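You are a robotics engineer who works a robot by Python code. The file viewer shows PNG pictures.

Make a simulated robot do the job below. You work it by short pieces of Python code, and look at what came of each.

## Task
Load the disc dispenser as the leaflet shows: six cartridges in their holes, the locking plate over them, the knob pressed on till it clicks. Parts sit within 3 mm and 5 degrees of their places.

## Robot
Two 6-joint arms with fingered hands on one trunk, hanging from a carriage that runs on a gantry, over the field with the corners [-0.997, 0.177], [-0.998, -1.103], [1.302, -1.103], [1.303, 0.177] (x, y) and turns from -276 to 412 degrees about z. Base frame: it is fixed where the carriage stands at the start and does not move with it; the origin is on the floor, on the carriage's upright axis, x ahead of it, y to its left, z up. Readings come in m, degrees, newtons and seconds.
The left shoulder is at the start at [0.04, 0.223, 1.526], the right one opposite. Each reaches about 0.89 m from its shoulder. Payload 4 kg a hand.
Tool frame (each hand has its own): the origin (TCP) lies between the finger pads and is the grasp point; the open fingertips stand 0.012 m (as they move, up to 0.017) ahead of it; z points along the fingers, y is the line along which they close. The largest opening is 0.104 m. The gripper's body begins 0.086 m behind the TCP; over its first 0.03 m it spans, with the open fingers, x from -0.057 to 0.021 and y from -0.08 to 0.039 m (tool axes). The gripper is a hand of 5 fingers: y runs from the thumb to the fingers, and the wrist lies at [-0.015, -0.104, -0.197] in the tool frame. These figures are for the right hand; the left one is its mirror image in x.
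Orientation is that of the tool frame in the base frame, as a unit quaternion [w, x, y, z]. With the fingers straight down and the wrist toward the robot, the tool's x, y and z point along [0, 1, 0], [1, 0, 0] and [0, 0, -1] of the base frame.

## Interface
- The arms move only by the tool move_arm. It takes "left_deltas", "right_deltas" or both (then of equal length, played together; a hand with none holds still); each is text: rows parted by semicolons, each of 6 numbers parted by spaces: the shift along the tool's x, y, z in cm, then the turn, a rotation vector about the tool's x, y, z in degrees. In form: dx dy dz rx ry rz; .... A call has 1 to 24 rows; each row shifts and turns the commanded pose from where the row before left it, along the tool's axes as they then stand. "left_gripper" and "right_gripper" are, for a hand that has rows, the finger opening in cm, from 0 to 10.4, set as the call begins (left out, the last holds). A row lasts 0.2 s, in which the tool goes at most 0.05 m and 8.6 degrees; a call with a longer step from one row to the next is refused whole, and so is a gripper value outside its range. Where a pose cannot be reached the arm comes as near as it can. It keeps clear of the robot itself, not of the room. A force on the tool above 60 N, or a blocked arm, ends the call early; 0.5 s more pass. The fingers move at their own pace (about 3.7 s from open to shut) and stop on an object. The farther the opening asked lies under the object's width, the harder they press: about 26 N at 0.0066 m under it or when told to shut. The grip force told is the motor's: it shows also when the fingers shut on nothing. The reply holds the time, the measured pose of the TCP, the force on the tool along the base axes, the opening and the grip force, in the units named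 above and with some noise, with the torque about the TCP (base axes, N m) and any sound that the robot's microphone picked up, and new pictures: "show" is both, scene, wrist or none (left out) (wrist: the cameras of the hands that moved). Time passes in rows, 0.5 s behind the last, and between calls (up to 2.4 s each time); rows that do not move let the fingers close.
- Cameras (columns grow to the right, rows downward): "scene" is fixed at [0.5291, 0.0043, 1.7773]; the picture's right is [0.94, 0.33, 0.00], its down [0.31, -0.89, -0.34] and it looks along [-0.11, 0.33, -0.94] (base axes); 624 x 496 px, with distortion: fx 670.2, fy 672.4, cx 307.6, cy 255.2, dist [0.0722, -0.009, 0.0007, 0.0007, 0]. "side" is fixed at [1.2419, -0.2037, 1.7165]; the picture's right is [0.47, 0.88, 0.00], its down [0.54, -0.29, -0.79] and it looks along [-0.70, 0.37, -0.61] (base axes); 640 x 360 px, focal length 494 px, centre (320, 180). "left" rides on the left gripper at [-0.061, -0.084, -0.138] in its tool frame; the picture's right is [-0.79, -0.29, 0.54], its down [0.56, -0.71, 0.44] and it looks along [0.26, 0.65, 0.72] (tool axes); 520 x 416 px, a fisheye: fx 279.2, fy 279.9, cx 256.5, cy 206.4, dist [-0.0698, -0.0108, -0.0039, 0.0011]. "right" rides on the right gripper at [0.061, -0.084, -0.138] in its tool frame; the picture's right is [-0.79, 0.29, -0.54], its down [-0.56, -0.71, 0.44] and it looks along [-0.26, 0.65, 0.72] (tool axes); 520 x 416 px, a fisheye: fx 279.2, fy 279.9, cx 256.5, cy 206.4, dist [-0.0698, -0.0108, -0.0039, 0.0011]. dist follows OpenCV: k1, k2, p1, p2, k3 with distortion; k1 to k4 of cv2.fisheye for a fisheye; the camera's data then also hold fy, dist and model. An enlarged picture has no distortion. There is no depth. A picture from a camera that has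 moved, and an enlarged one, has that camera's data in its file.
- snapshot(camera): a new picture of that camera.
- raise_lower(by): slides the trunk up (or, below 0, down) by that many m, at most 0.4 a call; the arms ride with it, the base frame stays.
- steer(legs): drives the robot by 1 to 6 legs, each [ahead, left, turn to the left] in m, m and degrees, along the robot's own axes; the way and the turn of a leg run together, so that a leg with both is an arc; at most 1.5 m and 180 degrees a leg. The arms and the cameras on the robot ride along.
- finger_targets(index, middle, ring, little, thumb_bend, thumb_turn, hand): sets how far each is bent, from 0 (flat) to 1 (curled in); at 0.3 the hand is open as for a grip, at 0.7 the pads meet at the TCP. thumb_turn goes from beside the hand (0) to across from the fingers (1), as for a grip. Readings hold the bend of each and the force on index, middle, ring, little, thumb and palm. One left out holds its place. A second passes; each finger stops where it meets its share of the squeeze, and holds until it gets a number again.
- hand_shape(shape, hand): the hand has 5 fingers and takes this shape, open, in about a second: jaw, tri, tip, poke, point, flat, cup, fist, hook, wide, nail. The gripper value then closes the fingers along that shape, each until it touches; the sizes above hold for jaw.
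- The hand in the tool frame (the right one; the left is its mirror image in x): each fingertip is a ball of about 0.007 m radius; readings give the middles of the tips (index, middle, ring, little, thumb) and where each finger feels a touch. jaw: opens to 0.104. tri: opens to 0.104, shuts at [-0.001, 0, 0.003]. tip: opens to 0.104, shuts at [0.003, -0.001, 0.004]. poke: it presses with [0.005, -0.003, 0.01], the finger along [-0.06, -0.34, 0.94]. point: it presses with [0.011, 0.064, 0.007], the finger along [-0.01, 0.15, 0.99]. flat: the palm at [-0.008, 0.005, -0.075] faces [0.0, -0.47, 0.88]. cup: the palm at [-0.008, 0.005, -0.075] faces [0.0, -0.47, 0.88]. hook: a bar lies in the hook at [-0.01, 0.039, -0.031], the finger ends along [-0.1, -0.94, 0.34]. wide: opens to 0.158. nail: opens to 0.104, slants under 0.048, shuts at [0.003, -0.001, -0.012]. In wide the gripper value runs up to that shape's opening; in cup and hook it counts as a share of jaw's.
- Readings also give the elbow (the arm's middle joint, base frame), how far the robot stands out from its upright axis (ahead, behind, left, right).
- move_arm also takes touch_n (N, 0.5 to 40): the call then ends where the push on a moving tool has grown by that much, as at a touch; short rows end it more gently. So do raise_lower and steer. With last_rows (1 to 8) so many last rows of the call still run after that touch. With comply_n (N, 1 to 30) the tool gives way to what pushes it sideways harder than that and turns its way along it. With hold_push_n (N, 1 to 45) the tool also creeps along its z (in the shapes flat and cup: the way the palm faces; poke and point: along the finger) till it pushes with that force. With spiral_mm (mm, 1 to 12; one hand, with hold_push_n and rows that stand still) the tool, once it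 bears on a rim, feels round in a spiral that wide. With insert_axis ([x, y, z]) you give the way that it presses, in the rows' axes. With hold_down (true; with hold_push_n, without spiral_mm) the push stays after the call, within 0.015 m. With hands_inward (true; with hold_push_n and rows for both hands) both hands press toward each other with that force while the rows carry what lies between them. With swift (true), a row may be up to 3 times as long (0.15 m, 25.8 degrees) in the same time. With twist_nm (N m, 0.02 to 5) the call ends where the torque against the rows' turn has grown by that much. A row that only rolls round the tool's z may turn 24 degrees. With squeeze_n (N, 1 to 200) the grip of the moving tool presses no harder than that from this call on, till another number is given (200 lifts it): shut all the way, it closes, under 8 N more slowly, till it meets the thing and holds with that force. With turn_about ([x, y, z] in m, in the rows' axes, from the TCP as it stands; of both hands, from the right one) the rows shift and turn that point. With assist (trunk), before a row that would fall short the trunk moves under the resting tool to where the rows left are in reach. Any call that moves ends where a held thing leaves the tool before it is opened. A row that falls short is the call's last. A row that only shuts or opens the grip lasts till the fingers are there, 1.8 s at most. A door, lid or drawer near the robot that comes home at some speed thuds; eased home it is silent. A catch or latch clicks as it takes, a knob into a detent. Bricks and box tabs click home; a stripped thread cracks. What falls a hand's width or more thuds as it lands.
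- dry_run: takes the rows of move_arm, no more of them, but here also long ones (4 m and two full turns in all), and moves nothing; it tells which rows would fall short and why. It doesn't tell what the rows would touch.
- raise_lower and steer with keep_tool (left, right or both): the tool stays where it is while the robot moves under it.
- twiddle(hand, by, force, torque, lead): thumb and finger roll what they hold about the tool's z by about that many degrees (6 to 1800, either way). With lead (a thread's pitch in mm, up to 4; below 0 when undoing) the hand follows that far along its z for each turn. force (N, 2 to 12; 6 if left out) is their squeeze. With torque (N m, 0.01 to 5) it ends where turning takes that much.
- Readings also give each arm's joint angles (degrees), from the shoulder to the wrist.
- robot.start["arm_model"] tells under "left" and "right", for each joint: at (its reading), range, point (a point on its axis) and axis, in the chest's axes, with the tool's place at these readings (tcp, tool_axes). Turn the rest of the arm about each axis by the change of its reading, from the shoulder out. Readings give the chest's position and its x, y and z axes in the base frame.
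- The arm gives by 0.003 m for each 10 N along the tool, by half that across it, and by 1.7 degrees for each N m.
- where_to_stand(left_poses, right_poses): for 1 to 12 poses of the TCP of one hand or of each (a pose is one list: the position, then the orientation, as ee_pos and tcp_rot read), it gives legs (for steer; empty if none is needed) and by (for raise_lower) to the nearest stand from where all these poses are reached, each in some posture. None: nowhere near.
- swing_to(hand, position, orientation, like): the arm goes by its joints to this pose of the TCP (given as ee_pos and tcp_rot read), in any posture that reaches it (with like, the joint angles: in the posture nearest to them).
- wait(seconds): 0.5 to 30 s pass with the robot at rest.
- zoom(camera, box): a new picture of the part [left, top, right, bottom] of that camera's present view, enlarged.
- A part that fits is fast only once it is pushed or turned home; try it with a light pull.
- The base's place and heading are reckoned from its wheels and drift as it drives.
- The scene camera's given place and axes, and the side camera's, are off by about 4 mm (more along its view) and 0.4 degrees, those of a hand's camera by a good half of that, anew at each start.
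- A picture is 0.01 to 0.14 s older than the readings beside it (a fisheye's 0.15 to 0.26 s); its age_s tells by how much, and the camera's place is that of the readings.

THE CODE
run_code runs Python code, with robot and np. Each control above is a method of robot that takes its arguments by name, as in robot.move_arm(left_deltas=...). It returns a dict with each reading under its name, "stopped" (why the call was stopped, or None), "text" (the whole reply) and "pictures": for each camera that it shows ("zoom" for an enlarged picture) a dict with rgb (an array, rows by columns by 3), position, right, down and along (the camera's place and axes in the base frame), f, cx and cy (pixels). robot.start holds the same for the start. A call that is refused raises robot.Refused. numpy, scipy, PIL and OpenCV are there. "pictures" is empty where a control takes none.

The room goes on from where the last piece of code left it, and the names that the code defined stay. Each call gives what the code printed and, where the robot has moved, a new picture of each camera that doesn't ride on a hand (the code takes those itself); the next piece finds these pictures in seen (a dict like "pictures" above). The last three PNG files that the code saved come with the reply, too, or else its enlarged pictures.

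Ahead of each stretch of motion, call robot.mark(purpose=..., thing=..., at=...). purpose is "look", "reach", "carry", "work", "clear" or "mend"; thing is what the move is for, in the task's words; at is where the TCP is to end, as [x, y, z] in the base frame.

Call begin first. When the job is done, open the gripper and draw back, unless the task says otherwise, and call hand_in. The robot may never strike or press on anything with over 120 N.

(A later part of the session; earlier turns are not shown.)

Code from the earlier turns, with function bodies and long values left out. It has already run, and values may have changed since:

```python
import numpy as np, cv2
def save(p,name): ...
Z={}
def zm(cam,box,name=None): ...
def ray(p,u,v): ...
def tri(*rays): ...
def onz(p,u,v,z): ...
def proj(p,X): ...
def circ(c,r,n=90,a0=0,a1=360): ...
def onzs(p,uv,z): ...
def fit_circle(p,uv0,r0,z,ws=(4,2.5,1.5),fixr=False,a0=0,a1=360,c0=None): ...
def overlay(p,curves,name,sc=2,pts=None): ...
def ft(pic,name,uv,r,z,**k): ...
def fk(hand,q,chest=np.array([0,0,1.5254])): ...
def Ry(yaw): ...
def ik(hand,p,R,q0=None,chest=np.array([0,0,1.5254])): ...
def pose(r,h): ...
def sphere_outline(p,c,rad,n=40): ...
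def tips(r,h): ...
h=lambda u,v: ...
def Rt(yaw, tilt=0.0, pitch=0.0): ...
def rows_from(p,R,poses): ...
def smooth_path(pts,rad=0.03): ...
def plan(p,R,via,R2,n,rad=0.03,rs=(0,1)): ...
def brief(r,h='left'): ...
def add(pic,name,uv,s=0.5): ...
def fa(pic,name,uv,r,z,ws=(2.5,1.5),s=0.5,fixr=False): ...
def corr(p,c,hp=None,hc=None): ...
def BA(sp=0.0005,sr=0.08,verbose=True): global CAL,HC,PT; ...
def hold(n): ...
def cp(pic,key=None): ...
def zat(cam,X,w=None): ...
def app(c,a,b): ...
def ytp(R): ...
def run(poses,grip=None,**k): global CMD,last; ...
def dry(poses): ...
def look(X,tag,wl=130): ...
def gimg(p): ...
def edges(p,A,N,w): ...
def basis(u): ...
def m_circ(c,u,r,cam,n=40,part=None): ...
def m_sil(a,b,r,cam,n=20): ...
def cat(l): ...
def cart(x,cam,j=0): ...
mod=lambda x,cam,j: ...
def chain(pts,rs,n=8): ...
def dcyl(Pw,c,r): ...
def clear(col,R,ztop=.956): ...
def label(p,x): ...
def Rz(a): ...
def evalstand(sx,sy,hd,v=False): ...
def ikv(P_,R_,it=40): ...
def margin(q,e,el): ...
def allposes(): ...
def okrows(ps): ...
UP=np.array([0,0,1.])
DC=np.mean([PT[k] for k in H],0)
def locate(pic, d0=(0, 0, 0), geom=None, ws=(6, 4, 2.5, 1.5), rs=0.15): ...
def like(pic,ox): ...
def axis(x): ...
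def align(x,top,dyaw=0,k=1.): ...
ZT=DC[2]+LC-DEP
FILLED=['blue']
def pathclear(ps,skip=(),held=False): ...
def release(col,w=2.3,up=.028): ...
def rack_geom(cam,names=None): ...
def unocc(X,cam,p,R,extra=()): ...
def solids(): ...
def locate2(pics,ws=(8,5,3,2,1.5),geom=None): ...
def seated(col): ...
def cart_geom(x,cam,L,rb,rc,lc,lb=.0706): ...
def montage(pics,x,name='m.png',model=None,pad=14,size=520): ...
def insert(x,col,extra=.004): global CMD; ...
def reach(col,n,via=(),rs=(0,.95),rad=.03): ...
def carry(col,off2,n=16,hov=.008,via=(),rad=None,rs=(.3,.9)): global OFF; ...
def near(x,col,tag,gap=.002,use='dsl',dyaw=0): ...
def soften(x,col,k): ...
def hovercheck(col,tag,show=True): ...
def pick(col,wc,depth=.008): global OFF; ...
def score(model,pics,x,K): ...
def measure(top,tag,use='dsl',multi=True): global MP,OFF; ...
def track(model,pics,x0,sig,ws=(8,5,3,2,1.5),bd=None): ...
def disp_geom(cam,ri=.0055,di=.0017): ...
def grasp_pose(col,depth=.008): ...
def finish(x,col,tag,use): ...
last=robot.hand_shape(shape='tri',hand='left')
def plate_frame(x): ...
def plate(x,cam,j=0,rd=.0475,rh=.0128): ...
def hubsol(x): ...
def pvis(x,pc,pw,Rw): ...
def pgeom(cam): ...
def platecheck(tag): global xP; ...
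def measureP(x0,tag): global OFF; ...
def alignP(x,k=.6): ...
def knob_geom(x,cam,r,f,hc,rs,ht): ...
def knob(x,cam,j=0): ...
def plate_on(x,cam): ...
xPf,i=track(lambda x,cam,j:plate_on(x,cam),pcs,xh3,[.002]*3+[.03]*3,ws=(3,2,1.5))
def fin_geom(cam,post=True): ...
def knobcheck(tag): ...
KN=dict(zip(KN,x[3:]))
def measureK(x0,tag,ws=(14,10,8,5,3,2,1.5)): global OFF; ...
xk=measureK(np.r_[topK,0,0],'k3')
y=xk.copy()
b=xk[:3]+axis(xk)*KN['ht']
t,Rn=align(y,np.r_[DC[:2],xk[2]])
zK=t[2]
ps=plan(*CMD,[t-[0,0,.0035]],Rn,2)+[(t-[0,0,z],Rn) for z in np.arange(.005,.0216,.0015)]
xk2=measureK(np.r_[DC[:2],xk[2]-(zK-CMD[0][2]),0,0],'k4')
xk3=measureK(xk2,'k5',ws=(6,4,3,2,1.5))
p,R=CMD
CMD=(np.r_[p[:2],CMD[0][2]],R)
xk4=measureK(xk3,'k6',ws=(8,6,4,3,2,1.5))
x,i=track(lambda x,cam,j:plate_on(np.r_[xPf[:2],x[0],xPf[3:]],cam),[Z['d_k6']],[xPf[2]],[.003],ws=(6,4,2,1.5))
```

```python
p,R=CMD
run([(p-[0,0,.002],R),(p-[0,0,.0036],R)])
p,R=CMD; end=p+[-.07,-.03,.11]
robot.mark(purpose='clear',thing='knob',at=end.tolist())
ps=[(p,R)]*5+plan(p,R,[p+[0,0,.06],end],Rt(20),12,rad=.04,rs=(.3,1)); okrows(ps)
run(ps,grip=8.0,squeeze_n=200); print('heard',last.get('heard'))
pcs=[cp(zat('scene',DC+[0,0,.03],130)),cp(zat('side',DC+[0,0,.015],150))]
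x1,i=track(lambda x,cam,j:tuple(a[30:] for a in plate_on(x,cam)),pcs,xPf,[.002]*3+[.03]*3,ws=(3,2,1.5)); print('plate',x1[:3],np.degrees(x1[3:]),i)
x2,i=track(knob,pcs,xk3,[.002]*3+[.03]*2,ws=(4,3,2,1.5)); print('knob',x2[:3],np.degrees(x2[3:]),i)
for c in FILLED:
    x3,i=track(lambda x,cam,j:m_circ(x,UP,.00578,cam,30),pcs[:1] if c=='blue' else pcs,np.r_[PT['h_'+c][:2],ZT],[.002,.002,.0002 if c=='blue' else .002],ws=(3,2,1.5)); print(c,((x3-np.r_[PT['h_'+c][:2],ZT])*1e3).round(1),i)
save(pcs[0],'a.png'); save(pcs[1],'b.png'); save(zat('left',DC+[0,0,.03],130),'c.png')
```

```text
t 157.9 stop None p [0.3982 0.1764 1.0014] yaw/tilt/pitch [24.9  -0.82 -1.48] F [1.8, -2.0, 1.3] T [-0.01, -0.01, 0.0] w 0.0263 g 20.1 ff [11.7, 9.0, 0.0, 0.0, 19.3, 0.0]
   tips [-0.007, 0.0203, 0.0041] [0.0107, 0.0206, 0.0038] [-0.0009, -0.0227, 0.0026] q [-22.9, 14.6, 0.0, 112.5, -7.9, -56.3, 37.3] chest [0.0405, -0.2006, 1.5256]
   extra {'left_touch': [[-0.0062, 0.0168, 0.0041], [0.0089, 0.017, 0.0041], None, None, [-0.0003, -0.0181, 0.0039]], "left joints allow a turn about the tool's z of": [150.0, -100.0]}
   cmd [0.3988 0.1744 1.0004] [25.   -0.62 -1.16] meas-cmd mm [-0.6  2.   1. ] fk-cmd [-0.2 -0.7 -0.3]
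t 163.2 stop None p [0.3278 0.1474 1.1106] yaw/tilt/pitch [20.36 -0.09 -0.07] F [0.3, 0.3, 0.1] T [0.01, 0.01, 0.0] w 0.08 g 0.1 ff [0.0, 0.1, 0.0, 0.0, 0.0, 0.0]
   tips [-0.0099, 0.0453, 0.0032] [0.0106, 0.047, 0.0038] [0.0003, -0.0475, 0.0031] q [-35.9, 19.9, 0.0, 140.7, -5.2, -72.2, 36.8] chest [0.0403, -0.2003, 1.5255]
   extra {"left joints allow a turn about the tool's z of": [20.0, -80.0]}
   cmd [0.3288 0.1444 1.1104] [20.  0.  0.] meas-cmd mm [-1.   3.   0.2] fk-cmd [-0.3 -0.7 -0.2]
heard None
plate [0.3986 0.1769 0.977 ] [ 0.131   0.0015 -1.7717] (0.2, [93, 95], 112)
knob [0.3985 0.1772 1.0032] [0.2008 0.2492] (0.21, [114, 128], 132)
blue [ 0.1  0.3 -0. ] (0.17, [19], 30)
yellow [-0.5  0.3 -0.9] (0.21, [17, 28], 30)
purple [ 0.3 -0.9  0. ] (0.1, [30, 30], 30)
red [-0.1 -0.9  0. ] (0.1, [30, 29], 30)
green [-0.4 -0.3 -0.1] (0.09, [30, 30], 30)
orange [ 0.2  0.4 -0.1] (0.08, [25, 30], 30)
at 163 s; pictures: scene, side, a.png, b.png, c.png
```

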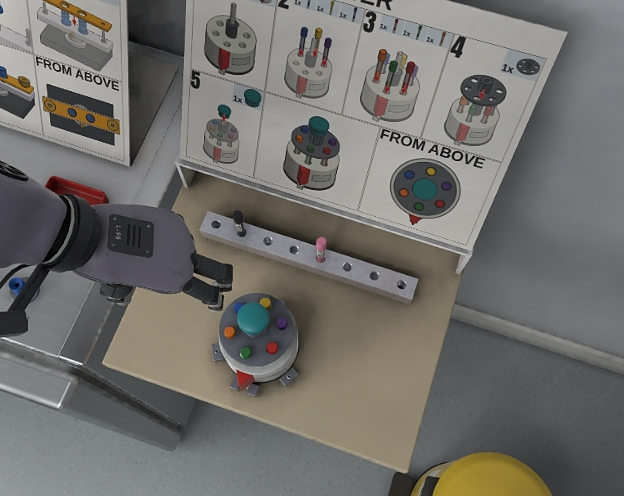

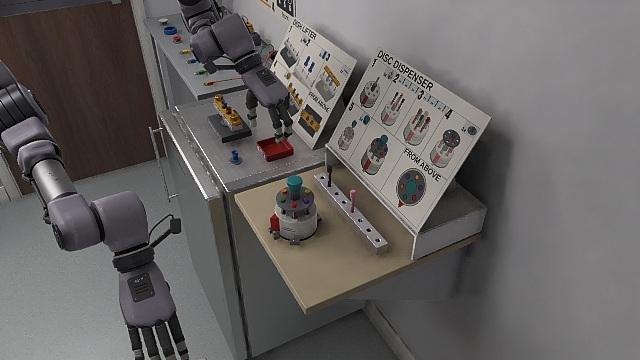

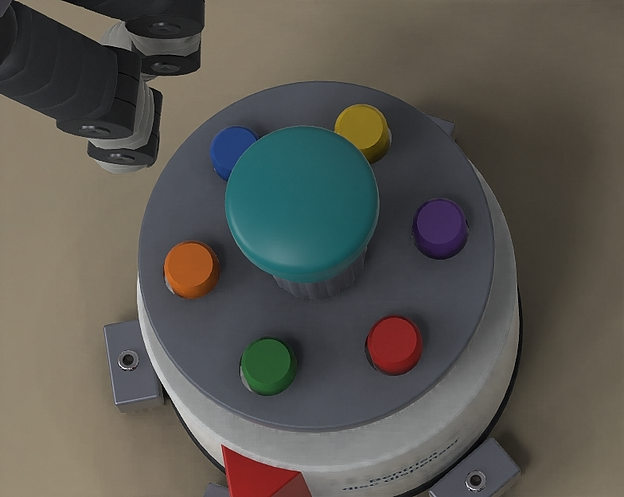

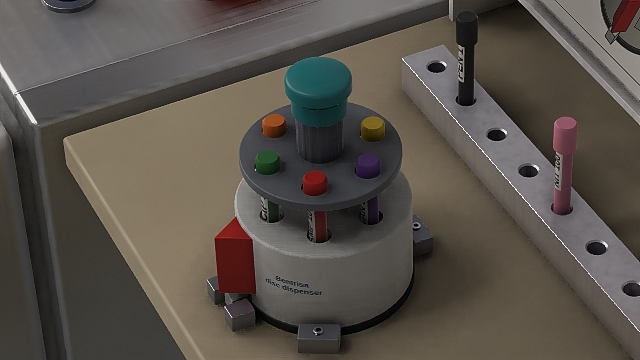

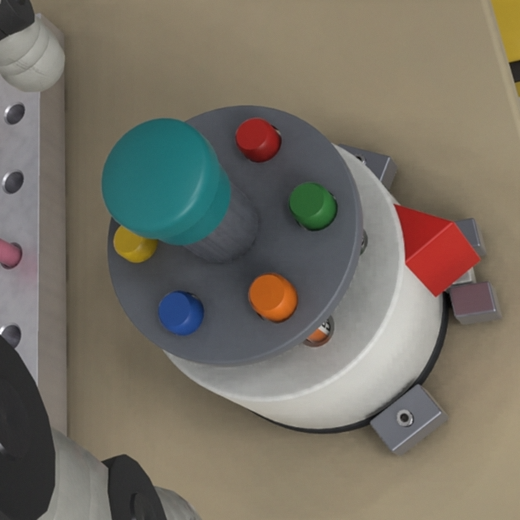

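Request:
hand_in()

```text
Handed in.
```

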